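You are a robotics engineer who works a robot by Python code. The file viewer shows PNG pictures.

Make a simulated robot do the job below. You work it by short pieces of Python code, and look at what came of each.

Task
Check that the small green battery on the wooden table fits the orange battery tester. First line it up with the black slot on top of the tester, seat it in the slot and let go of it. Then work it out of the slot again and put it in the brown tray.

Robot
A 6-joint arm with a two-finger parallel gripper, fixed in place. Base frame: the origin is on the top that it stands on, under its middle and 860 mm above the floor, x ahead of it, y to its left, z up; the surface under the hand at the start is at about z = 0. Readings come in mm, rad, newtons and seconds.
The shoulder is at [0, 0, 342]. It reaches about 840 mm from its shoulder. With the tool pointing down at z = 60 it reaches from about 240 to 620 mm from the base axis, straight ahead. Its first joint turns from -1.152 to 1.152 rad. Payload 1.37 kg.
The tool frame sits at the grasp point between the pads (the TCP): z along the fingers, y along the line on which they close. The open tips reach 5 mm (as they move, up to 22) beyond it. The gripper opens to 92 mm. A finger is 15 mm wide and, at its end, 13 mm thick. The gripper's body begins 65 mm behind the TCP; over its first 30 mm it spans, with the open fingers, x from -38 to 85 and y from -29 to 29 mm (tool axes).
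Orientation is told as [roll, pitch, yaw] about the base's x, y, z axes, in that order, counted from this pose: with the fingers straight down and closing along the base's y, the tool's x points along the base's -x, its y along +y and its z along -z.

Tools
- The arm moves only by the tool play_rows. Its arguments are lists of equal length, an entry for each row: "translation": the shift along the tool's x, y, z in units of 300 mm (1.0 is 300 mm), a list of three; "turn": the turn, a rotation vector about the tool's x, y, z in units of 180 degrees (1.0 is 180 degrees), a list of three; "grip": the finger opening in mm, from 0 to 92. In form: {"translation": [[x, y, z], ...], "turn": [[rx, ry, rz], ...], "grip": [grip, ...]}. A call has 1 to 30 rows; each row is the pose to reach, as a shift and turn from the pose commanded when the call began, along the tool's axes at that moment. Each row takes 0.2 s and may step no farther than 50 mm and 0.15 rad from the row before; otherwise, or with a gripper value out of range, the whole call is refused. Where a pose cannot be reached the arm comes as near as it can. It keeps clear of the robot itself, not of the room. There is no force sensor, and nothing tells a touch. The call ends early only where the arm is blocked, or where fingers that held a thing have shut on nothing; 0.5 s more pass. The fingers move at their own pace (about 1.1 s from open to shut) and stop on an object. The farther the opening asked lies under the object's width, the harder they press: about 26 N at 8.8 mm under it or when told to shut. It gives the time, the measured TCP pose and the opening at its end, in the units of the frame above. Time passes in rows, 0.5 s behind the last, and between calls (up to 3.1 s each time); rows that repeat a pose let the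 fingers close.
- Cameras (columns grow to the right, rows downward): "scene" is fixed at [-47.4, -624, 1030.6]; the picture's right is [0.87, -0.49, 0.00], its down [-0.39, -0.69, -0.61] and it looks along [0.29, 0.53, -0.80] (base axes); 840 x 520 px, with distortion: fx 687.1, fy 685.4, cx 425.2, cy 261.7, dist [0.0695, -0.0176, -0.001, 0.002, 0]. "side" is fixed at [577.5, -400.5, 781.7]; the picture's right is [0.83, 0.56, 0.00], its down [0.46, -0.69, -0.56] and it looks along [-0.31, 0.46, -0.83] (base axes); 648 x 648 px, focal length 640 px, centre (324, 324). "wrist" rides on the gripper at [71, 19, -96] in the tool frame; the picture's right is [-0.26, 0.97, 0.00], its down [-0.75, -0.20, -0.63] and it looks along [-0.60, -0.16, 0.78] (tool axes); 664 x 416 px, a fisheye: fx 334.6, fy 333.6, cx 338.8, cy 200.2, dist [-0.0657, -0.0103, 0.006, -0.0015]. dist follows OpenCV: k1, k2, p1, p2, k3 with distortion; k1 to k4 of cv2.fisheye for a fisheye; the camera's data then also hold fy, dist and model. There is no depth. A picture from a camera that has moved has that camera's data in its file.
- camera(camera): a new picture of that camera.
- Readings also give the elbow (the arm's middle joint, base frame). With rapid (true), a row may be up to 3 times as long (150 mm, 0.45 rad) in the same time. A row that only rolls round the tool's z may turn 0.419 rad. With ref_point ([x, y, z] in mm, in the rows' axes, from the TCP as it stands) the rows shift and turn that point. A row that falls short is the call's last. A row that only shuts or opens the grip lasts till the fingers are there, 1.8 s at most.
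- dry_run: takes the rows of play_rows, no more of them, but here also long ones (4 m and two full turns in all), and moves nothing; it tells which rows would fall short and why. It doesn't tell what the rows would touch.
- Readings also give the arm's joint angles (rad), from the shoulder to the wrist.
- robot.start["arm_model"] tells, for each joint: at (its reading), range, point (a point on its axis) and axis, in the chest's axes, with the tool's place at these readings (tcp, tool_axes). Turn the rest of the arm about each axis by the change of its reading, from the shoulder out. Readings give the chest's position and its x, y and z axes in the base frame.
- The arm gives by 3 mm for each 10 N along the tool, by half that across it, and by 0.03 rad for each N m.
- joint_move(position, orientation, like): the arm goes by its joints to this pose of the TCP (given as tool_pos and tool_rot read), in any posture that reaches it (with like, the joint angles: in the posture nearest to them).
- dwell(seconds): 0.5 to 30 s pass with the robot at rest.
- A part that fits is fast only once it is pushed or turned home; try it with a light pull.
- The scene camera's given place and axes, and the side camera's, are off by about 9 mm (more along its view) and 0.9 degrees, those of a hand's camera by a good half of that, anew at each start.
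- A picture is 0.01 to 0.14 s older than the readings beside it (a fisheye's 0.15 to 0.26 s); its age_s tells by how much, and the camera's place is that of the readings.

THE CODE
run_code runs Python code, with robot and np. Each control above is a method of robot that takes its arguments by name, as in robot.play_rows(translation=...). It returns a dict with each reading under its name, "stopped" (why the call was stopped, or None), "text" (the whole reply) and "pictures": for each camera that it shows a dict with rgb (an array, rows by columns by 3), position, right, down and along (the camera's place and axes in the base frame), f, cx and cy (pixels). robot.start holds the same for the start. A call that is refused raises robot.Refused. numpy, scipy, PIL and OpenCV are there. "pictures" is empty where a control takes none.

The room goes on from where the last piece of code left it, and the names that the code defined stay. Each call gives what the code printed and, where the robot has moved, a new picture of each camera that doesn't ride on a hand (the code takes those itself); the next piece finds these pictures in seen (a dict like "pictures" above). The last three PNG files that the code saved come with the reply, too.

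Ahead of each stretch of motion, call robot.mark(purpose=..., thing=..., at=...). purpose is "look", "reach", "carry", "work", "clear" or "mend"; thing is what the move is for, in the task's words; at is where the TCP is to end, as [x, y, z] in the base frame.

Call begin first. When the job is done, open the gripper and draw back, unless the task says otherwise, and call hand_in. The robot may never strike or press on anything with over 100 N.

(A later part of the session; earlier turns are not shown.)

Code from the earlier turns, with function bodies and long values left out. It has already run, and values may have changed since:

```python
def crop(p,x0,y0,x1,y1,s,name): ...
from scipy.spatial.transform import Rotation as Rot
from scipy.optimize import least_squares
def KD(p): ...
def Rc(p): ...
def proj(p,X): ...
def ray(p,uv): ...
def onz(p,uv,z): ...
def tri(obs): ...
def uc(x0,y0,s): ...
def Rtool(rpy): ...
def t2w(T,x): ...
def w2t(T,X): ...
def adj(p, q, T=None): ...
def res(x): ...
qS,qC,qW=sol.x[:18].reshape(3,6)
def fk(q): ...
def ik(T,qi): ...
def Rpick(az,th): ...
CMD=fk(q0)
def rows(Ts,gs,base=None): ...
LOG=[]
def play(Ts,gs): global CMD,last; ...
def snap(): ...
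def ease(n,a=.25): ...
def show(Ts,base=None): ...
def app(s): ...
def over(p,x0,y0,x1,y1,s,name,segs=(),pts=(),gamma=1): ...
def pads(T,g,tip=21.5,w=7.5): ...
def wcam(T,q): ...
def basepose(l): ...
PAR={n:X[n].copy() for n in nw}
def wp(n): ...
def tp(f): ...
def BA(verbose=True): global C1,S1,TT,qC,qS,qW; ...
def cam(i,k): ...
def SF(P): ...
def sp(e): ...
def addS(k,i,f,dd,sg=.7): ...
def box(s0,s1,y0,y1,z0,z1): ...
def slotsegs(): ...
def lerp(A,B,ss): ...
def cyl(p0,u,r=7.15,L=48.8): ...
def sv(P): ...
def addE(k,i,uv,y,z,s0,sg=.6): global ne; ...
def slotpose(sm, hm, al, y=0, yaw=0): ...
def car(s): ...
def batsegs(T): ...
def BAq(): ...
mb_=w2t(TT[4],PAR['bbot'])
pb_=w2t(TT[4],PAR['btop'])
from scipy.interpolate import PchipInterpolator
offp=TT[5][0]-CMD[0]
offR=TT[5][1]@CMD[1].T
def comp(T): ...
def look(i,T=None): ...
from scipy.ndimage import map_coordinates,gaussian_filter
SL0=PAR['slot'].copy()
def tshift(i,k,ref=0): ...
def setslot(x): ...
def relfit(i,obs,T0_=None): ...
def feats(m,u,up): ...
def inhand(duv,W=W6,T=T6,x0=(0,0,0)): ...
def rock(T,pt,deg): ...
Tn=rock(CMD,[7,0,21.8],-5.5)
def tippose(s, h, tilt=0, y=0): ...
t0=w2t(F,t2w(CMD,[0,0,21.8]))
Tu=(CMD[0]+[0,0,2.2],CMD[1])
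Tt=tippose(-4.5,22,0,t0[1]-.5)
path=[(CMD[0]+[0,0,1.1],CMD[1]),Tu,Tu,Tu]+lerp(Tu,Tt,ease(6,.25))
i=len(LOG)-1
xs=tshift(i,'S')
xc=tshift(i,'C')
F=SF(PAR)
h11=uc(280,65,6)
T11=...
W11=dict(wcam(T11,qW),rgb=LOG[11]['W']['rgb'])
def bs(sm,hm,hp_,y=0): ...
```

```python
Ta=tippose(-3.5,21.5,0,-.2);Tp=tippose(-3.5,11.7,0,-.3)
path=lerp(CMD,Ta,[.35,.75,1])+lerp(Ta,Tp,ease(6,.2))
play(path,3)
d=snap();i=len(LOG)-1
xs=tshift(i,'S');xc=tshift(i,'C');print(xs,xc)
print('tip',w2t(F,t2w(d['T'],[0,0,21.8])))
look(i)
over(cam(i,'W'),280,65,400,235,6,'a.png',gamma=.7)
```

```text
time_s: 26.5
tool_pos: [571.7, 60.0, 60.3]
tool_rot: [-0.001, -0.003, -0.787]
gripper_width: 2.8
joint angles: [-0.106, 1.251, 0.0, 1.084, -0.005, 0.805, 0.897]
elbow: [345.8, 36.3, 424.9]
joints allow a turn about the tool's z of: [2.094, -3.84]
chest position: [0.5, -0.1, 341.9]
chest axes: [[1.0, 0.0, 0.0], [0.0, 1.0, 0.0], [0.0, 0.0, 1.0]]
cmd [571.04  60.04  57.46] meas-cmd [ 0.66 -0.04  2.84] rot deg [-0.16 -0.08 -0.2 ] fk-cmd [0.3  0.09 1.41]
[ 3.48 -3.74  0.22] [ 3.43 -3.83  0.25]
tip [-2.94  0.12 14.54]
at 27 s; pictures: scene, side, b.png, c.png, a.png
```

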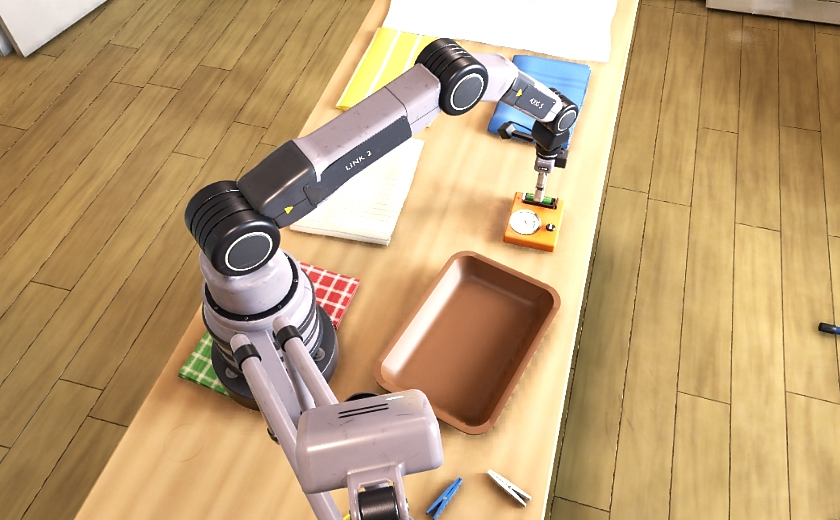

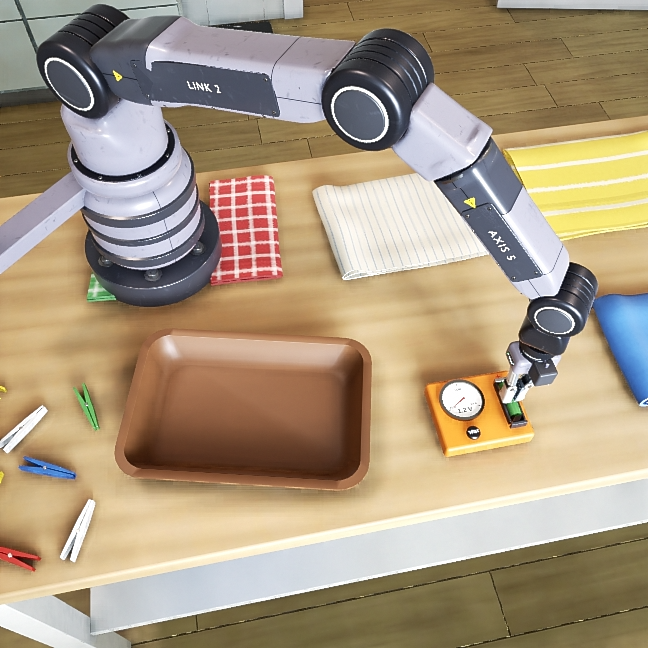

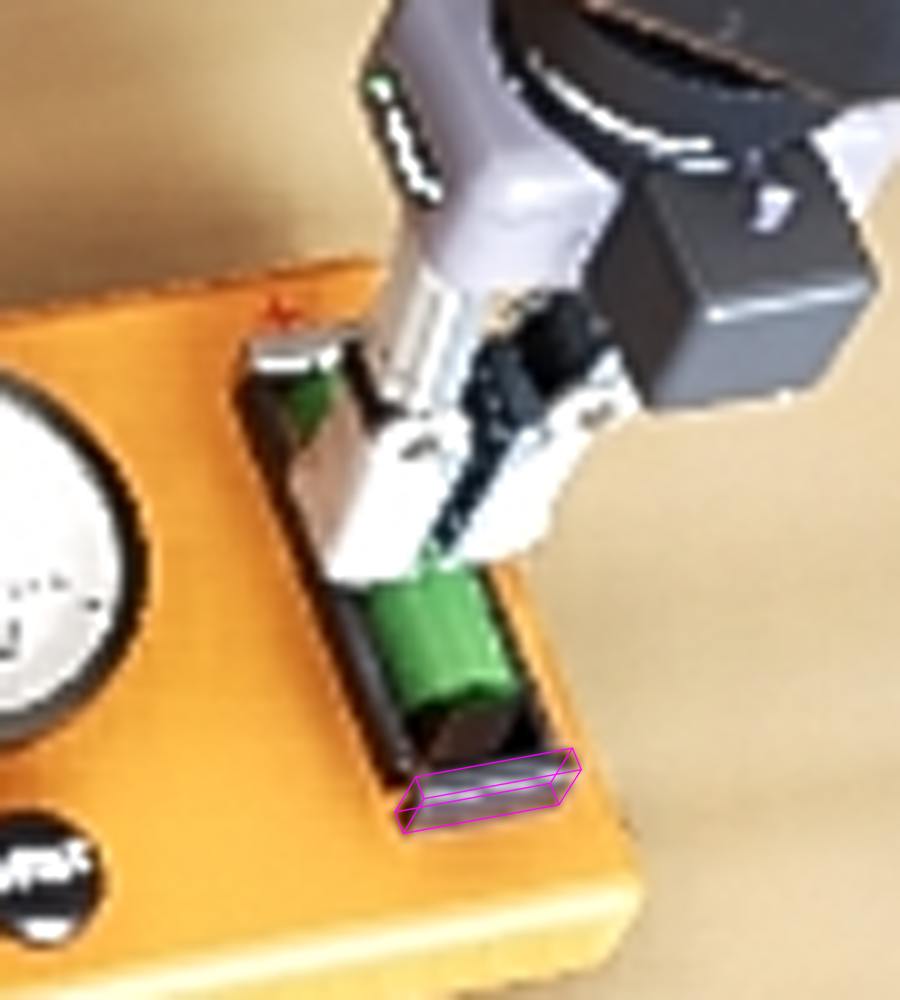

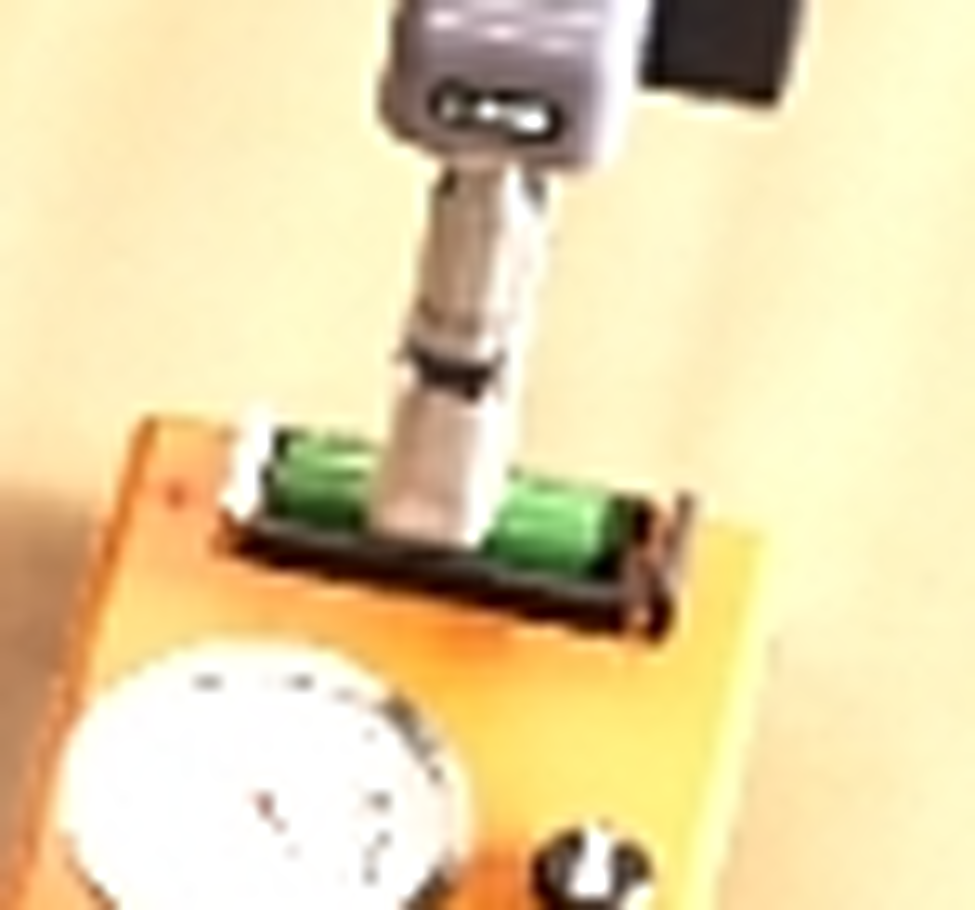

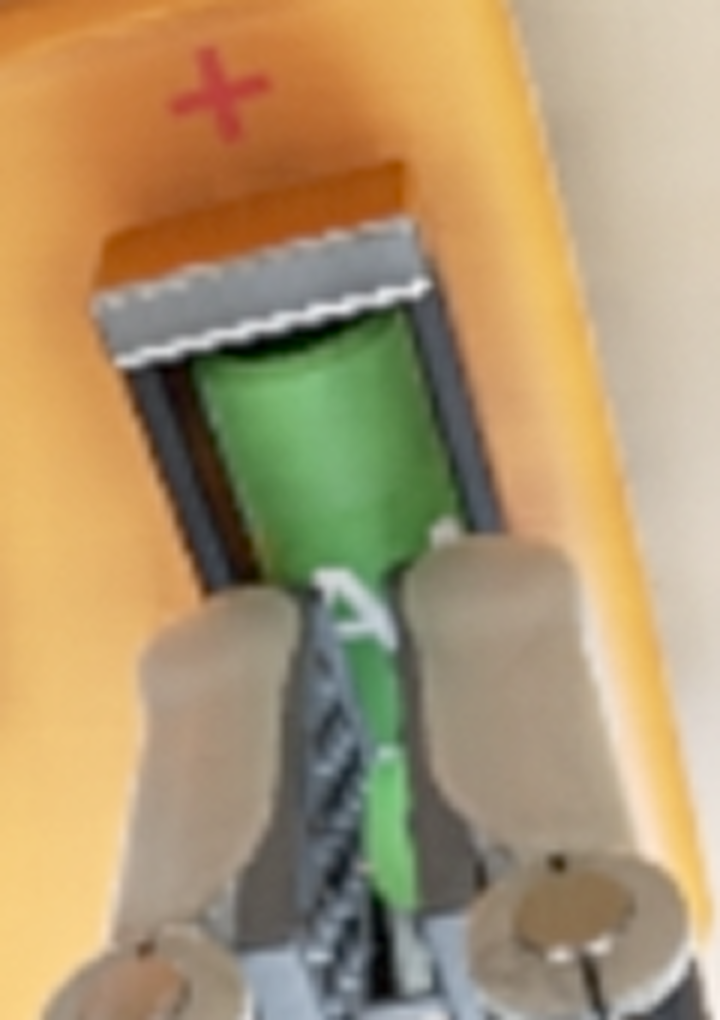

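```python
setslot([3.46,-3.78,.23]);F=SF(PAR)
T12=relfit(12,[('plus',h11(219,94)),('sp0,-wo,0',h11(105,236)),('sp0,wo,0',h11(406,158)),('sp0,-wo,hp',h11(91,298)),('sp0,wo,hp',h11(411,215)),('sp1,-wo,hp',h11(114,370)),('sp1,wo,hp',h11(432,290))])
print('tip',w2t(F,t2w(T12,[0,0,21.8])),'cmd tip',w2t(F,t2w(CMD,[0,0,21.8])))
W12=dict(wcam(T12,qW),rgb=LOG[12]['W']['rgb'])
over(W12,280,65,400,235,6,'a.png',slotsegs()[:12]+bs(21.2,7.1,7.1,.8),gamma=.7)
over(cam(12,'C'),510,175,570,220,16,'c.png',slotsegs()[:12]+bs(21.2,7.1,7.1,.8))
over(cam(12,'S'),480,365,550,440,12,'b.png',bs(21.2,7.1,7.1,.8))
```

```text
[ 0.4   0.21  0.64  0.41  0.27  0.24 -0.65  1.24  0.26  0.93 -0.43 -1.7
 -0.38 -1.98 -0.81  1.64 -1.12  0.11 -0.15 -0.04] [-0.49  0.99 -0.67  0.02 -0.03 -0.01]
tip [-3.74  0.34 12.73] cmd tip [-3.04 -0.28 11.7 ]
at 27 s; pictures: a.png, c.png, b.png
```

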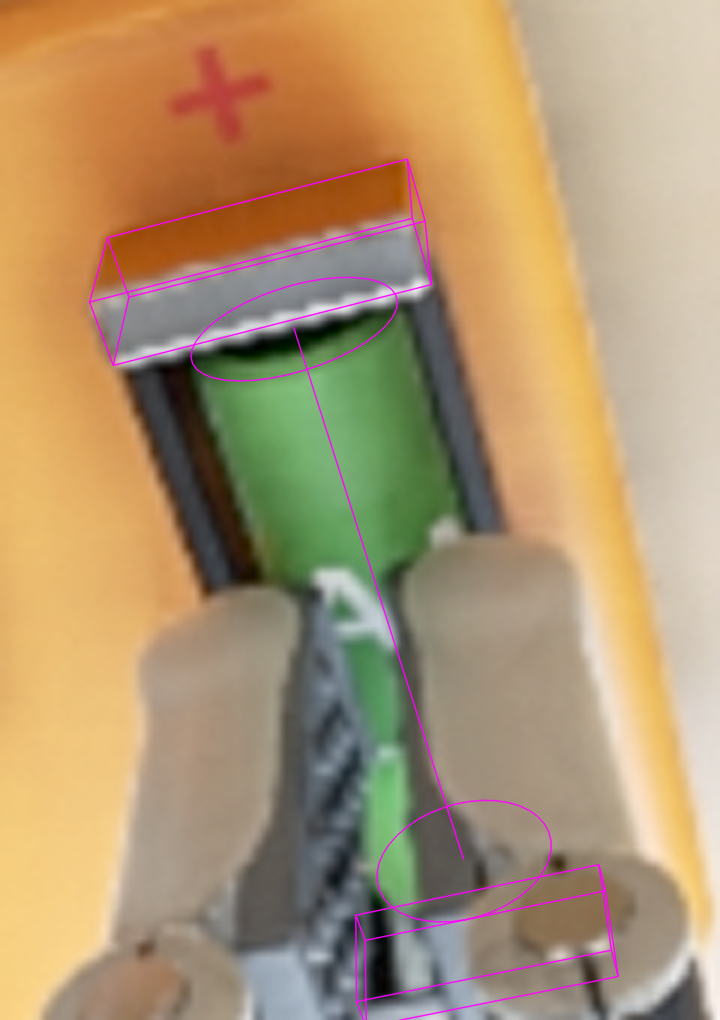

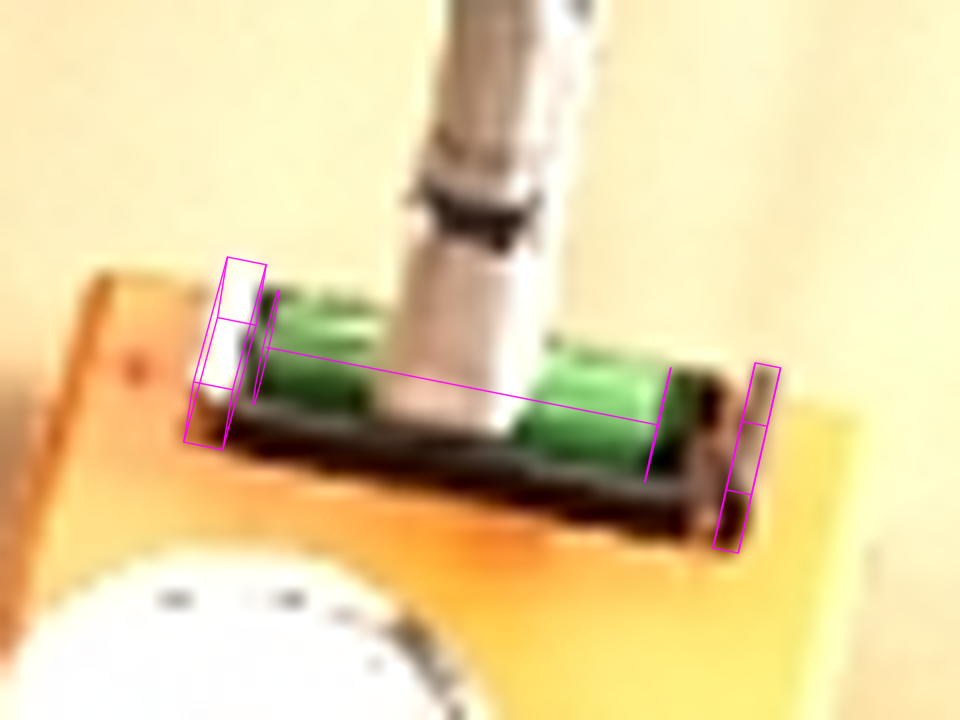

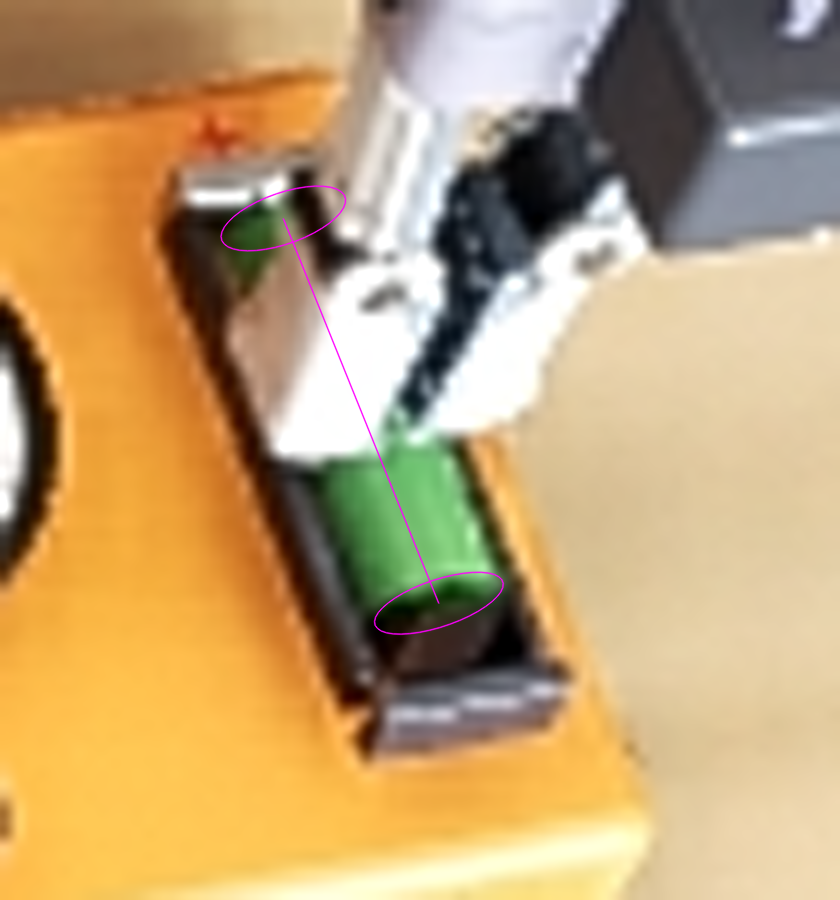

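```python
Tup=tippose(-11,34,0,.4)
robot.mark(purpose='clear',thing='small green battery, seated in the slot',at=Tup[0].round(1).tolist())
key=PchipInterpolator([0,2,6],np.array([[-3.04,11.7,0,-.28],[-3.2,18,0,-.25],[-11,34,0,.4]]))
play([tippose(*key(j)) for j in range(1,7)],[3,3,12,24,24,24])
last=robot.dwell(seconds=1.0)
d=snap();i=len(LOG)-1
print(tshift(i,'S'),tshift(i,'C'))
look(i)
over(cam(i,'W'),280,65,400,235,6,'a.png',gamma=.7)
```

```text
time_s: 28.1
tool_pos: [566.9, 67.2, 78.5]
tool_rot: [-0.001, -0.004, -0.781]
gripper_width: 24.4
joint angles: [-0.117, 1.196, 0.0, 1.134, -0.005, 0.81, 0.901]
elbow: [342.0, 40.5, 441.0]
joints allow a turn about the tool's z of: [2.094, -3.84]
chest position: [0.5, -0.1, 341.9]
chest axes: [[1.0, 0.0, 0.0], [0.0, 1.0, 0.0], [0.0, 0.0, 1.0]]
cmd [565.85  66.12  79.76] meas-cmd [ 1.05  1.08 -1.26] rot deg [-0.2  -0.12 -0.14] fk-cmd [ 0.55 -0.21 -0.66]
[ 3.39 -3.9   0.25] [ 3.53 -3.91  0.19]
at 29 s; pictures: scene, side, b.png, c.png, a.png
```

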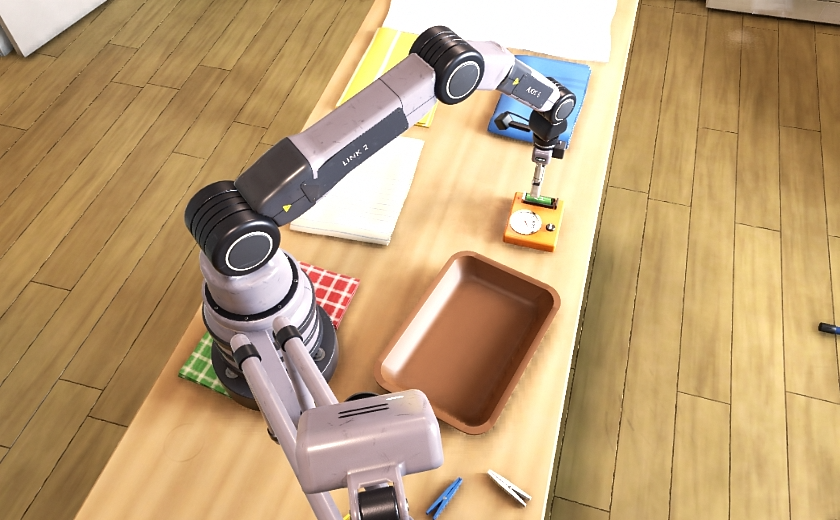

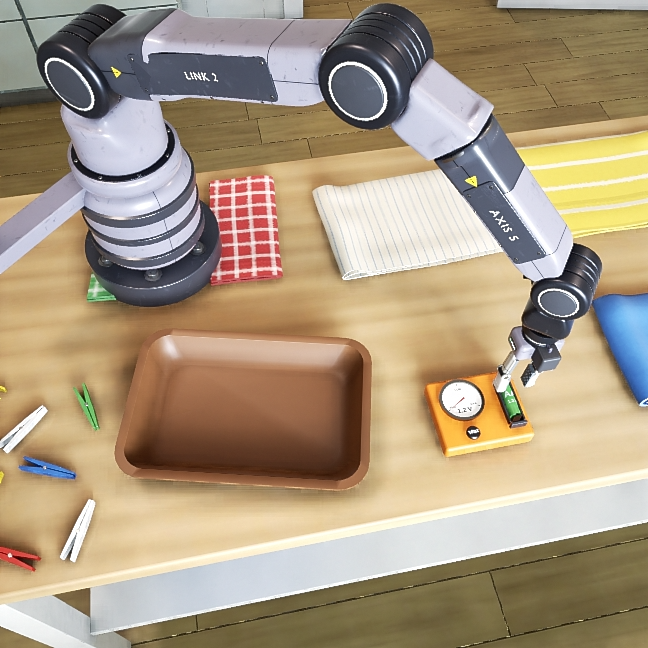

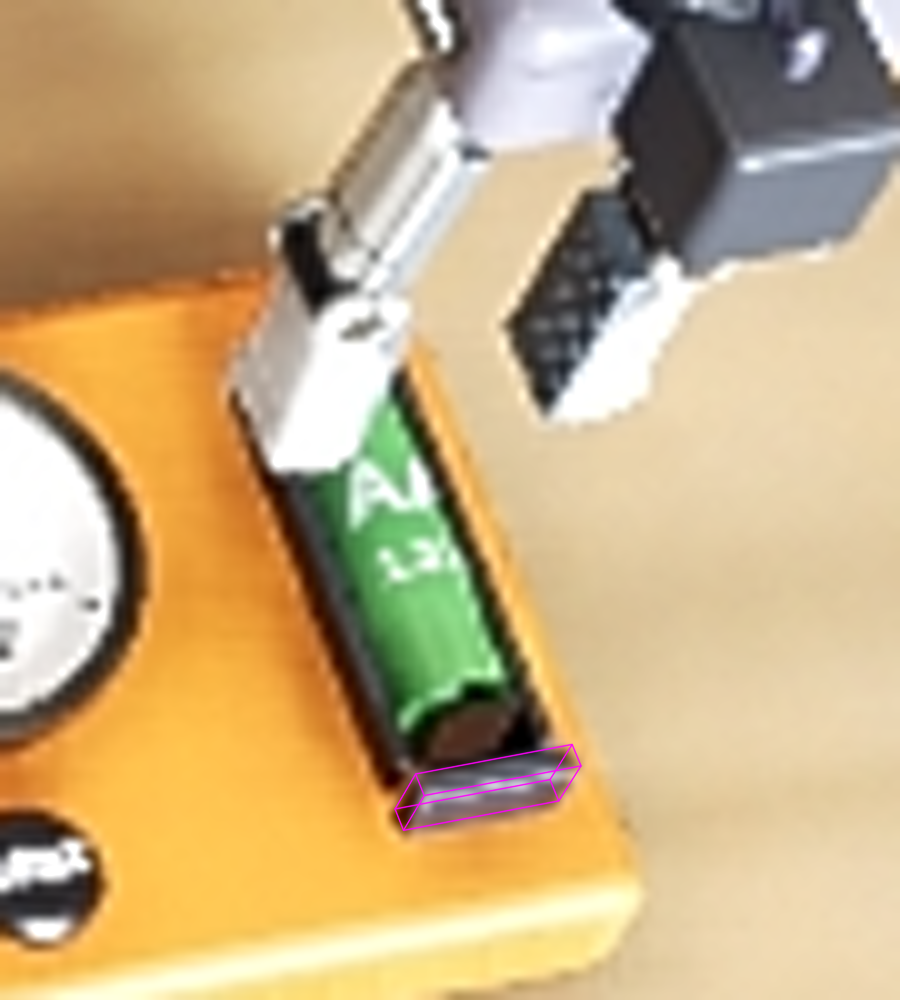

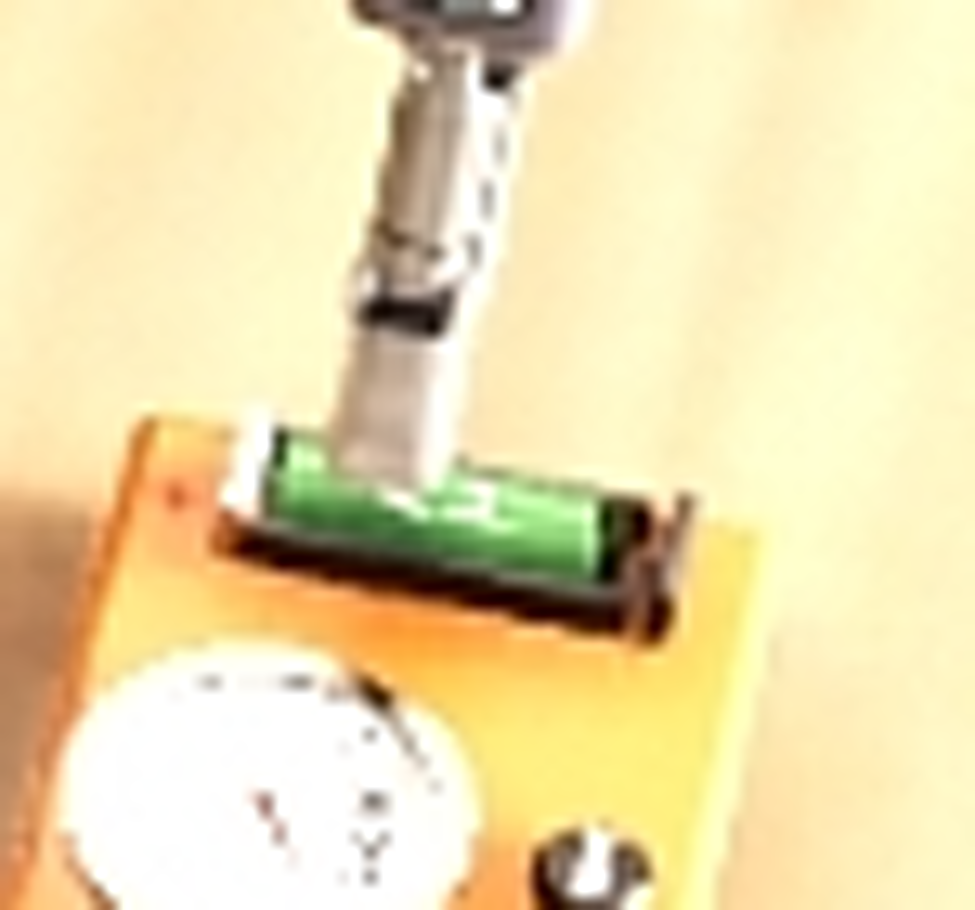

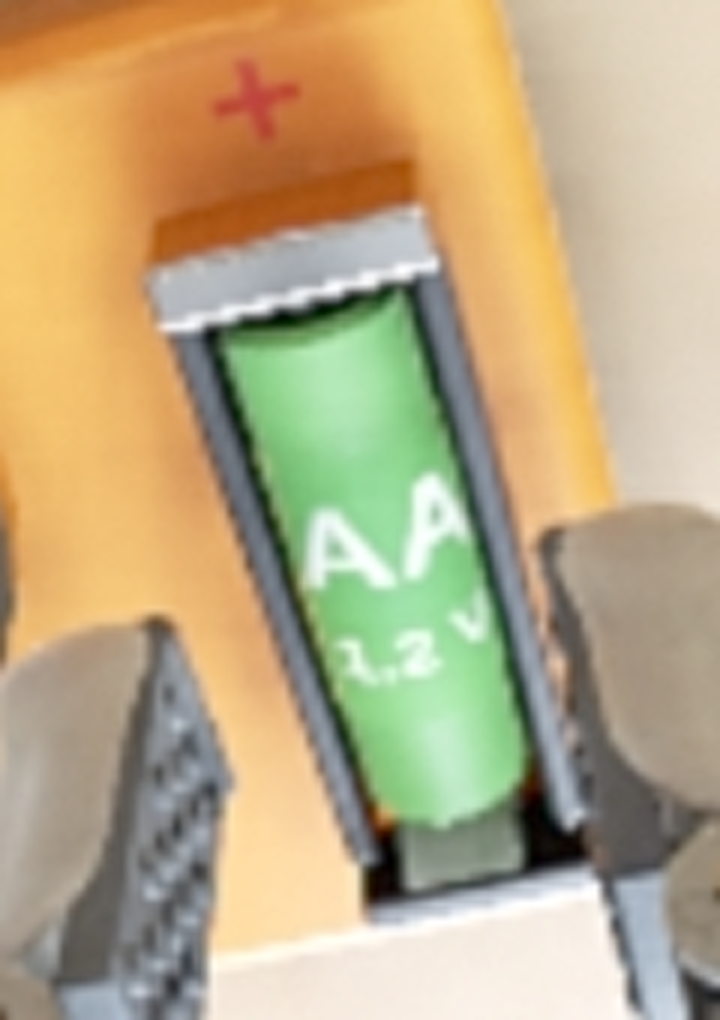

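```python
setslot([3.45,-3.85,.23]);F=SF(PAR)
T13=relfit(13,[('plus',h11(256,100)),('sp0,-wo,0',h11(157,222)),('sp0,wo,0',h11(417,158)),('sp0,-wo,hp',h11(143,271)),('sp0,wo,hp',h11(423,203)),('sp1,-wo,hp',h11(161,337)),('sp1,wo,hp',h11(442,268)),('sm0,-wo,hm',h11(370,928)),('sm1,-wo,hm',h11(361,906)),('sm1,wo,hm',h11(590,857))])
print('tip',w2t(F,t2w(T13,[0,0,21.8])),'cmd tip',w2t(F,t2w(CMD,[0,0,21.8])),F[1].T@T13[1])
W13=dict(wcam(T13,qW),rgb=LOG[13]['W']['rgb'])
over(W13,290,90,390,230,8,'a.png',slotsegs()[:24]+bs(20.8,7.1,7.1,0),gamma=.7)
for l in LOG[5:]: print(l['T'][0]-l['cmd'][0])
```

```text
[ 0.16 -0.05 -0.44  0.02 -0.   -0.29  0.11  1.79 -0.38  1.52  0.47 -1.9
 -1.5  -1.14  0.59 -0.02  0.81 -0.61  0.35  0.49 -0.41 -0.21 -0.54  0.09
  0.11  1.23] [-0.24 -0.12 -0.32  0.01  0.02  0.21]
tip [-11.04   1.1   32.8 ] cmd tip [-10.99   0.47  34.  ] [[-1. -0.  0.]
 [-0.  1. -0.]
 [-0. -0. -1.]]
[-0.02 -0.51  0.54]
[ 0.21 -0.17  1.11]
[0.06 0.09 2.33]
[ 2.13 -0.04  2.53]
[0.76 0.49 2.82]
[1.26 0.04 2.45]
[1.05 1.39 0.24]
[ 0.66 -0.04  2.84]
[ 1.05  1.08 -1.46]
at 29 s; pictures: a.png
```

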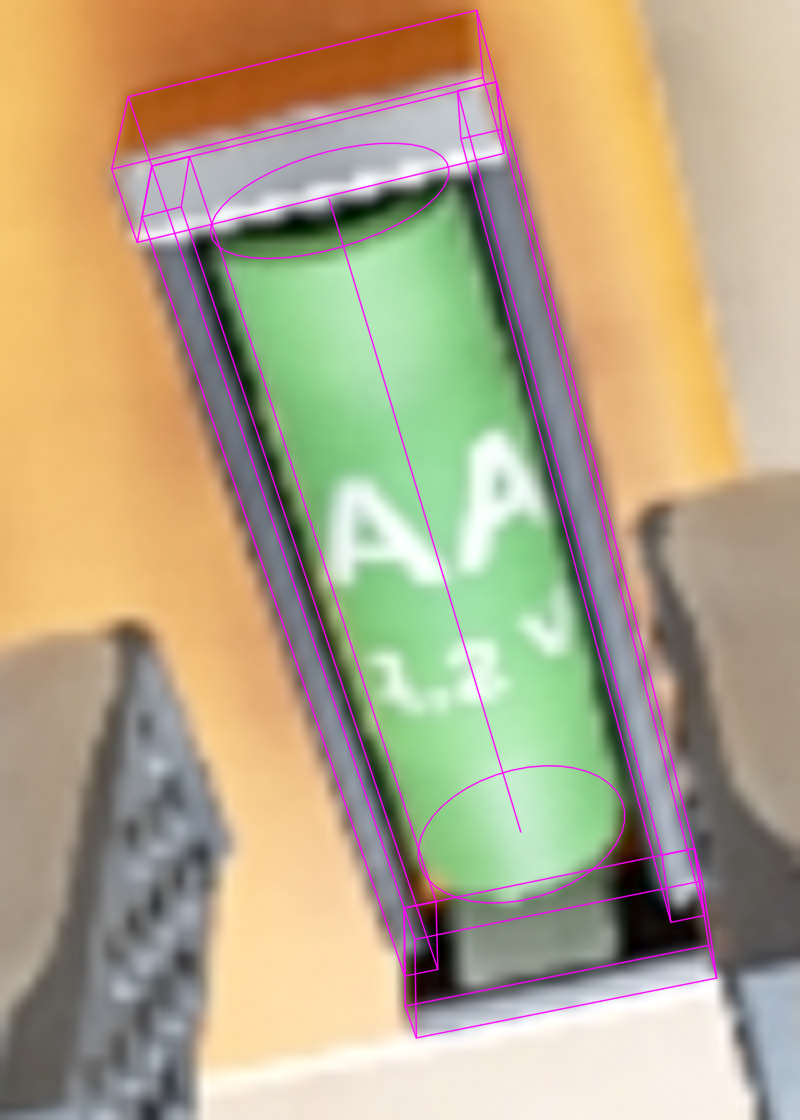

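```python
Tk=tippose(-11.5,8.6,0,-.3)
robot.mark(purpose='reach',thing='small green battery in the slot',at=Tk[0].round(1).tolist())
play(lerp(CMD,Tk,ease(6,.35)),19)
d=snap();i=len(LOG)-1
print(tshift(i,'S'),tshift(i,'C'))
over(cam(i,'W'),280,65,400,235,6,'a.png',gamma=.7)
```

```text
time_s: 30.5
tool_pos: [564.2, 65.5, 54.1]
tool_rot: [-0.001, -0.004, -0.781]
gripper_width: 19.7
joint angles: [-0.117, 1.243, 0.0, 1.122, -0.005, 0.775, 0.901]
elbow: [345.7, 40.1, 428.0]
joints allow a turn about the tool's z of: [2.094, -3.84]
chest position: [0.5, -0.1, 341.9]
chest axes: [[1.0, 0.0, 0.0], [0.0, 1.0, 0.0], [0.0, 0.0, 1.0]]
cmd [564.95  65.93  54.36] meas-cmd [-0.75 -0.43 -0.26] rot deg [-0.2  -0.12 -0.14] fk-cmd [-0.24 -0.2   0.66]
[ 3.38 -3.9   0.25] [ 3.65 -3.76  0.  ]
at 31 s; pictures: scene, side, a.png
```

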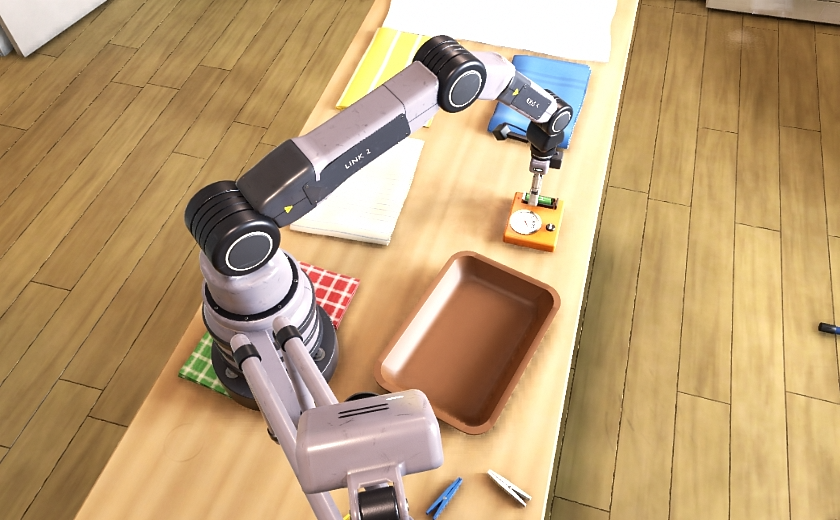

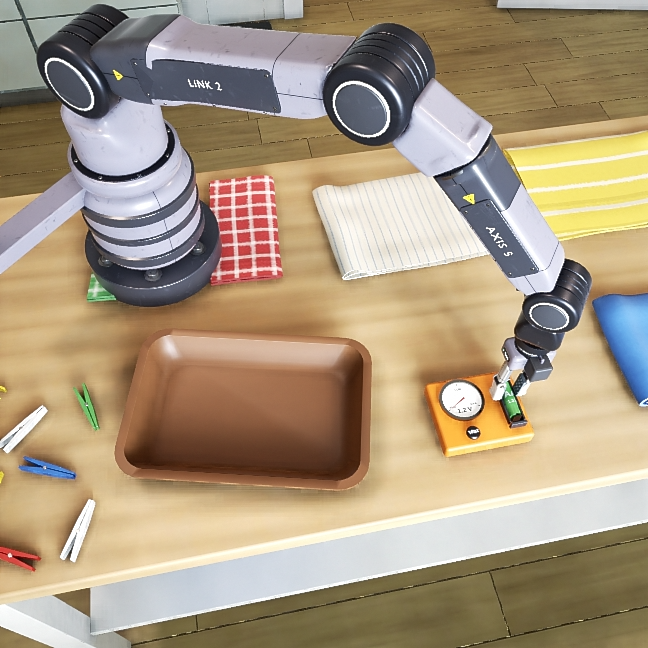

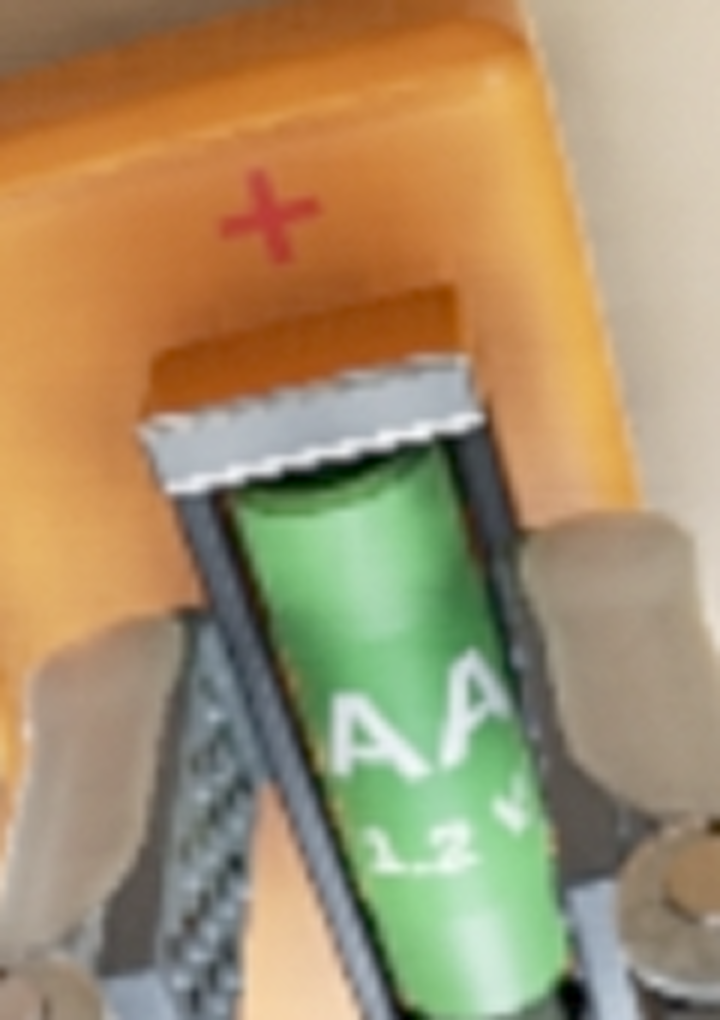

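```python
T14=relfit(14,[('plus',h11(269,216)),('sp0,-wo,0',h11(153,357)),('sp0,wo,0',h11(458,281)),('sp0,-wo,hp',h11(138,424)),('sp0,wo,hp',h11(467,348)),('sp1,-wo,hp',h11(164,498)),('sp1,wo,hp',h11(487,420))])
print('tip',w2t(F,t2w(T14,[0,0,21.8])),'cmd tip',w2t(F,t2w(CMD,[0,0,21.8])))
W14=dict(wcam(T14,qW),rgb=LOG[14]['W']['rgb'])
over(W14,290,110,390,250,8,'a.png',bs(20.8,7.1,7.1,0)+pads(T14,19.7,21.8,6.7),gamma=.7)
```

```text
[ 0.49 -0.34  0.31 -0.43 -0.05  0.09  0.62  2.16 -0.1   1.16 -0.38 -1.73
 -0.89 -1.05  0.01 -0.18 -0.61  0.15 -0.06 -0.05] [ 0.   -0.11 -0.37  0.03 -0.01 -0.01]
tip [-11.51  -0.88   8.08] cmd tip [-11.5  -0.3   8.6]
at 31 s; pictures: a.png
```

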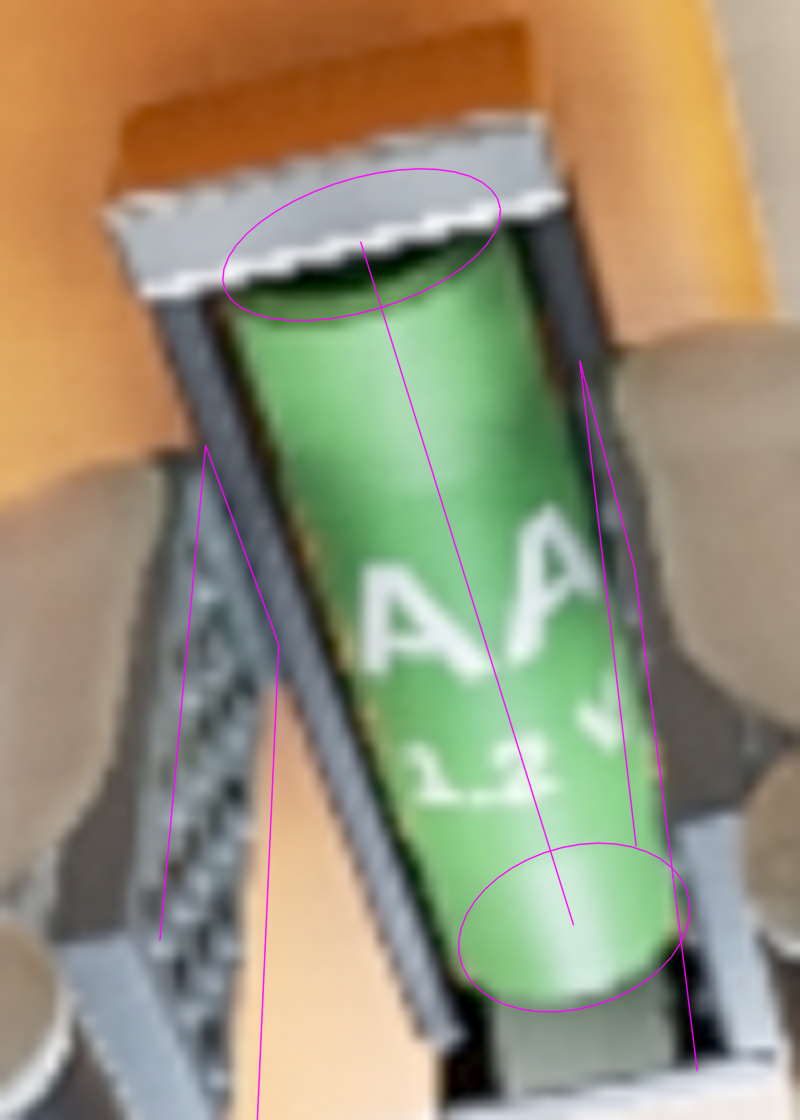

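```python
Tk2=tippose(-11.5,8.5,0,.85)
play(lerp(CMD,Tk2,[.6,1,1]),[16,12.5,5])
d=snap();i=len(LOG)-1
print(tshift(i,'S'),tshift(i,'C'))
over(cam(i,'W'),290,110,390,250,8,'a.png',gamma=.7)
```

```text
time_s: 32.4
tool_pos: [566.8, 67.4, 57.2]
tool_rot: [0.0, 0.0, -0.781]
gripper_width: 8.7
joint angles: [-0.117, 1.246, 0.0, 1.108, 0.002, 0.787, 0.897]
elbow: [345.7, 40.1, 428.0]
joints allow a turn about the tool's z of: [2.094, -3.84]
chest position: [0.5, -0.1, 341.9]
chest axes: [[1.0, 0.0, 0.0001], [0.0, 1.0, 0.0], [-0.0001, 0.0, 1.0]]
cmd [565.76  66.75  54.26] meas-cmd [1.04 0.65 2.94] rot deg [ 0.    0.   -0.14] fk-cmd [0.85 0.17 2.13]
[ 3.42 -3.2   0.17] [ 3.64 -3.08 -0.09]
at 32 s; pictures: scene, side, a.png
```

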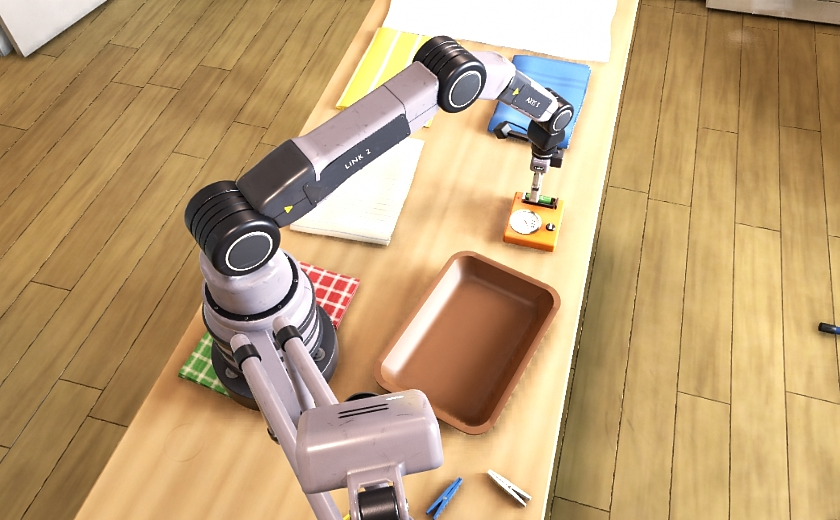

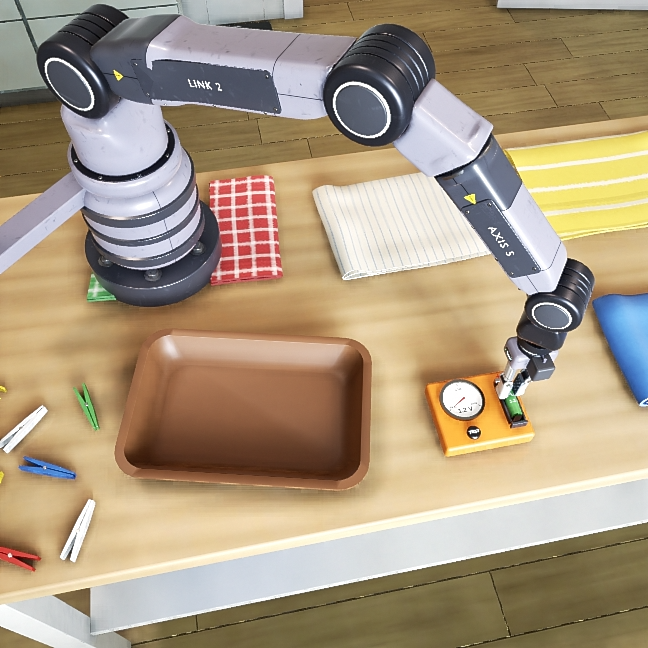

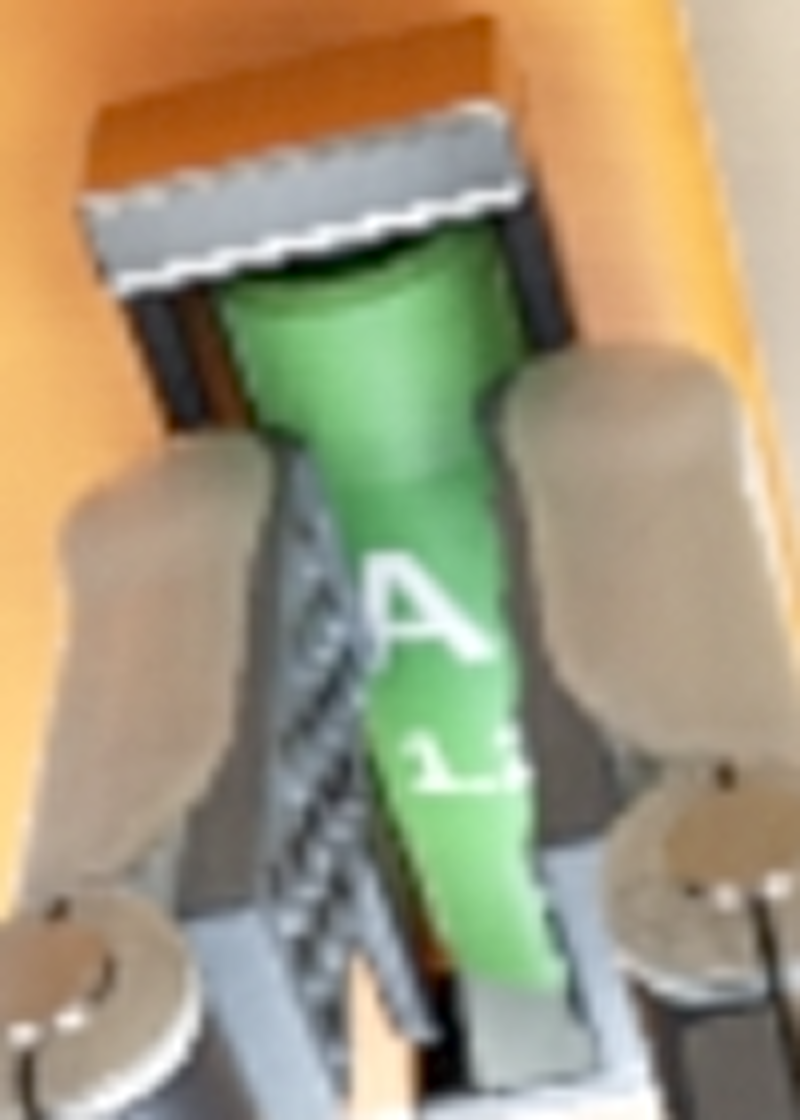

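```python
setslot([3.48,-3.16,.12]);F=SF(PAR)
h15=uc(290,110,8)
over(cam(15,'W'),280,65,400,235,6,'a.png',gamma=.7)
# dense relative pose of the hand to the tester between two wrist pictures, on the tester's top and dial
def dense(i,Ti,Fi,j,Fj,Tj0):
    Wi=dict(wcam(Ti,qW),rgb=LOG[i]['W']['rgb'])
    pats=[(np.arange(-50,-35,.3),np.arange(-12,14,.3),0),(np.arange(-46,14,.5),np.arange(-88,-32,.5),2.5),(np.arange(-35.5,-28.3,.25),np.arange(-12,12,.25),10.8),(np.arange(20,42,.5),np.arange(-72,-50,.5),4)]
    def smp(rgb,T,Fx):
        W=wcam(T,qW);out=[]
        for s_,y_,h_ in pats:
            gs,gy=np.meshgrid(s_,y_);uv=proj(W,t2w(Fx,np.c_[gs.ravel(),gy.ravel(),h_+0*gs.ravel()]))
            v=np.array([map_coordinates(rgb[...,c_],[uv[:,1],uv[:,0]],order=1) for c_ in range(3)]).reshape(3,*gs.shape)
            v=v-gaussian_filter(v,(0,6,6));out.append((v/v.std()).ravel()/np.sqrt(v.size)*100)
        return np.concatenate(out)
    g=lambda k:gaussian_filter(np.asarray(LOG[k]['W']['rgb'],float),(1.2,1.2,0))
    r=smp(g(i),Ti,Fi);gj=g(j)
    mk=lambda x:(Tj0[0]+x[:3]-10,Rot.from_rotvec(np.radians(x[3:]-10)).as_matrix()@Tj0[1])
    s=least_squares(lambda x:np.r_[smp(gj,mk(x),Fj)-r,(x[3:]-10)*30],10*np.ones(6),diff_step=1e-3)
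    return mk(s.x),s.cost
def Fof(x):
    return SF(dict(slot=np.r_[t2w(SF(dict(slot=SL0)),[x[0],x[1],0]),SL0[3]+x[2]]))
F14=Fof([3.45,-3.85,.23])
for j,x in {15:[3.48,-3.16,.12],12:[3.46,-3.78,.23],9:[3.94,.73,-.75],10:[4.26,.5,-.75],13:[3.45,-3.85,.23],11:[3.92,-3.78,-.05]}.items():
    Fj=Fof(x);T,c_=dense(14,T14,F14,j,Fj,(LOG[j]['T'][0]-[.5,0,.7],LOG[j]['T'][1]))
    print(j,'%.0f'%c_,'tip',w2t(Fj,t2w(T,[0,0,21.8])),'corner',w2t(Fj,t2w(T,[7.5,0,21.8]))[2].round(2),'dz vs cmd',(T[0]-LOG[j]['cmd'][0])[2].round(2))
    if j==15:T15=T
over(cam(1,'W'),268,160,322,225,16,'b.png',gamma=.8)
over(cam(2,'W'),365,140,425,205,16,'c.png',gamma=1.5)
```

```text
15 3443 tip [-11.27   0.68   8.84] corner 8.85 dz vs cmd 0.34
12 4753 tip [-3.24  0.02 11.21] corner 11.18 dz vs cmd -0.49
9 3825 tip [-8.32  0.31  8.26] corner 7.12 dz vs cmd 1.09
10 5546 tip [-7.94  0.44  8.48] corner 6.69 dz vs cmd 0.67
13 4796 tip [-10.68   0.73  31.95] corner 31.93 dz vs cmd -2.05
11 4410 tip [-4.77  4.05 19.54] corner 19.48 dz vs cmd -2.46
at 32 s; pictures: a.png, b.png, c.png
```

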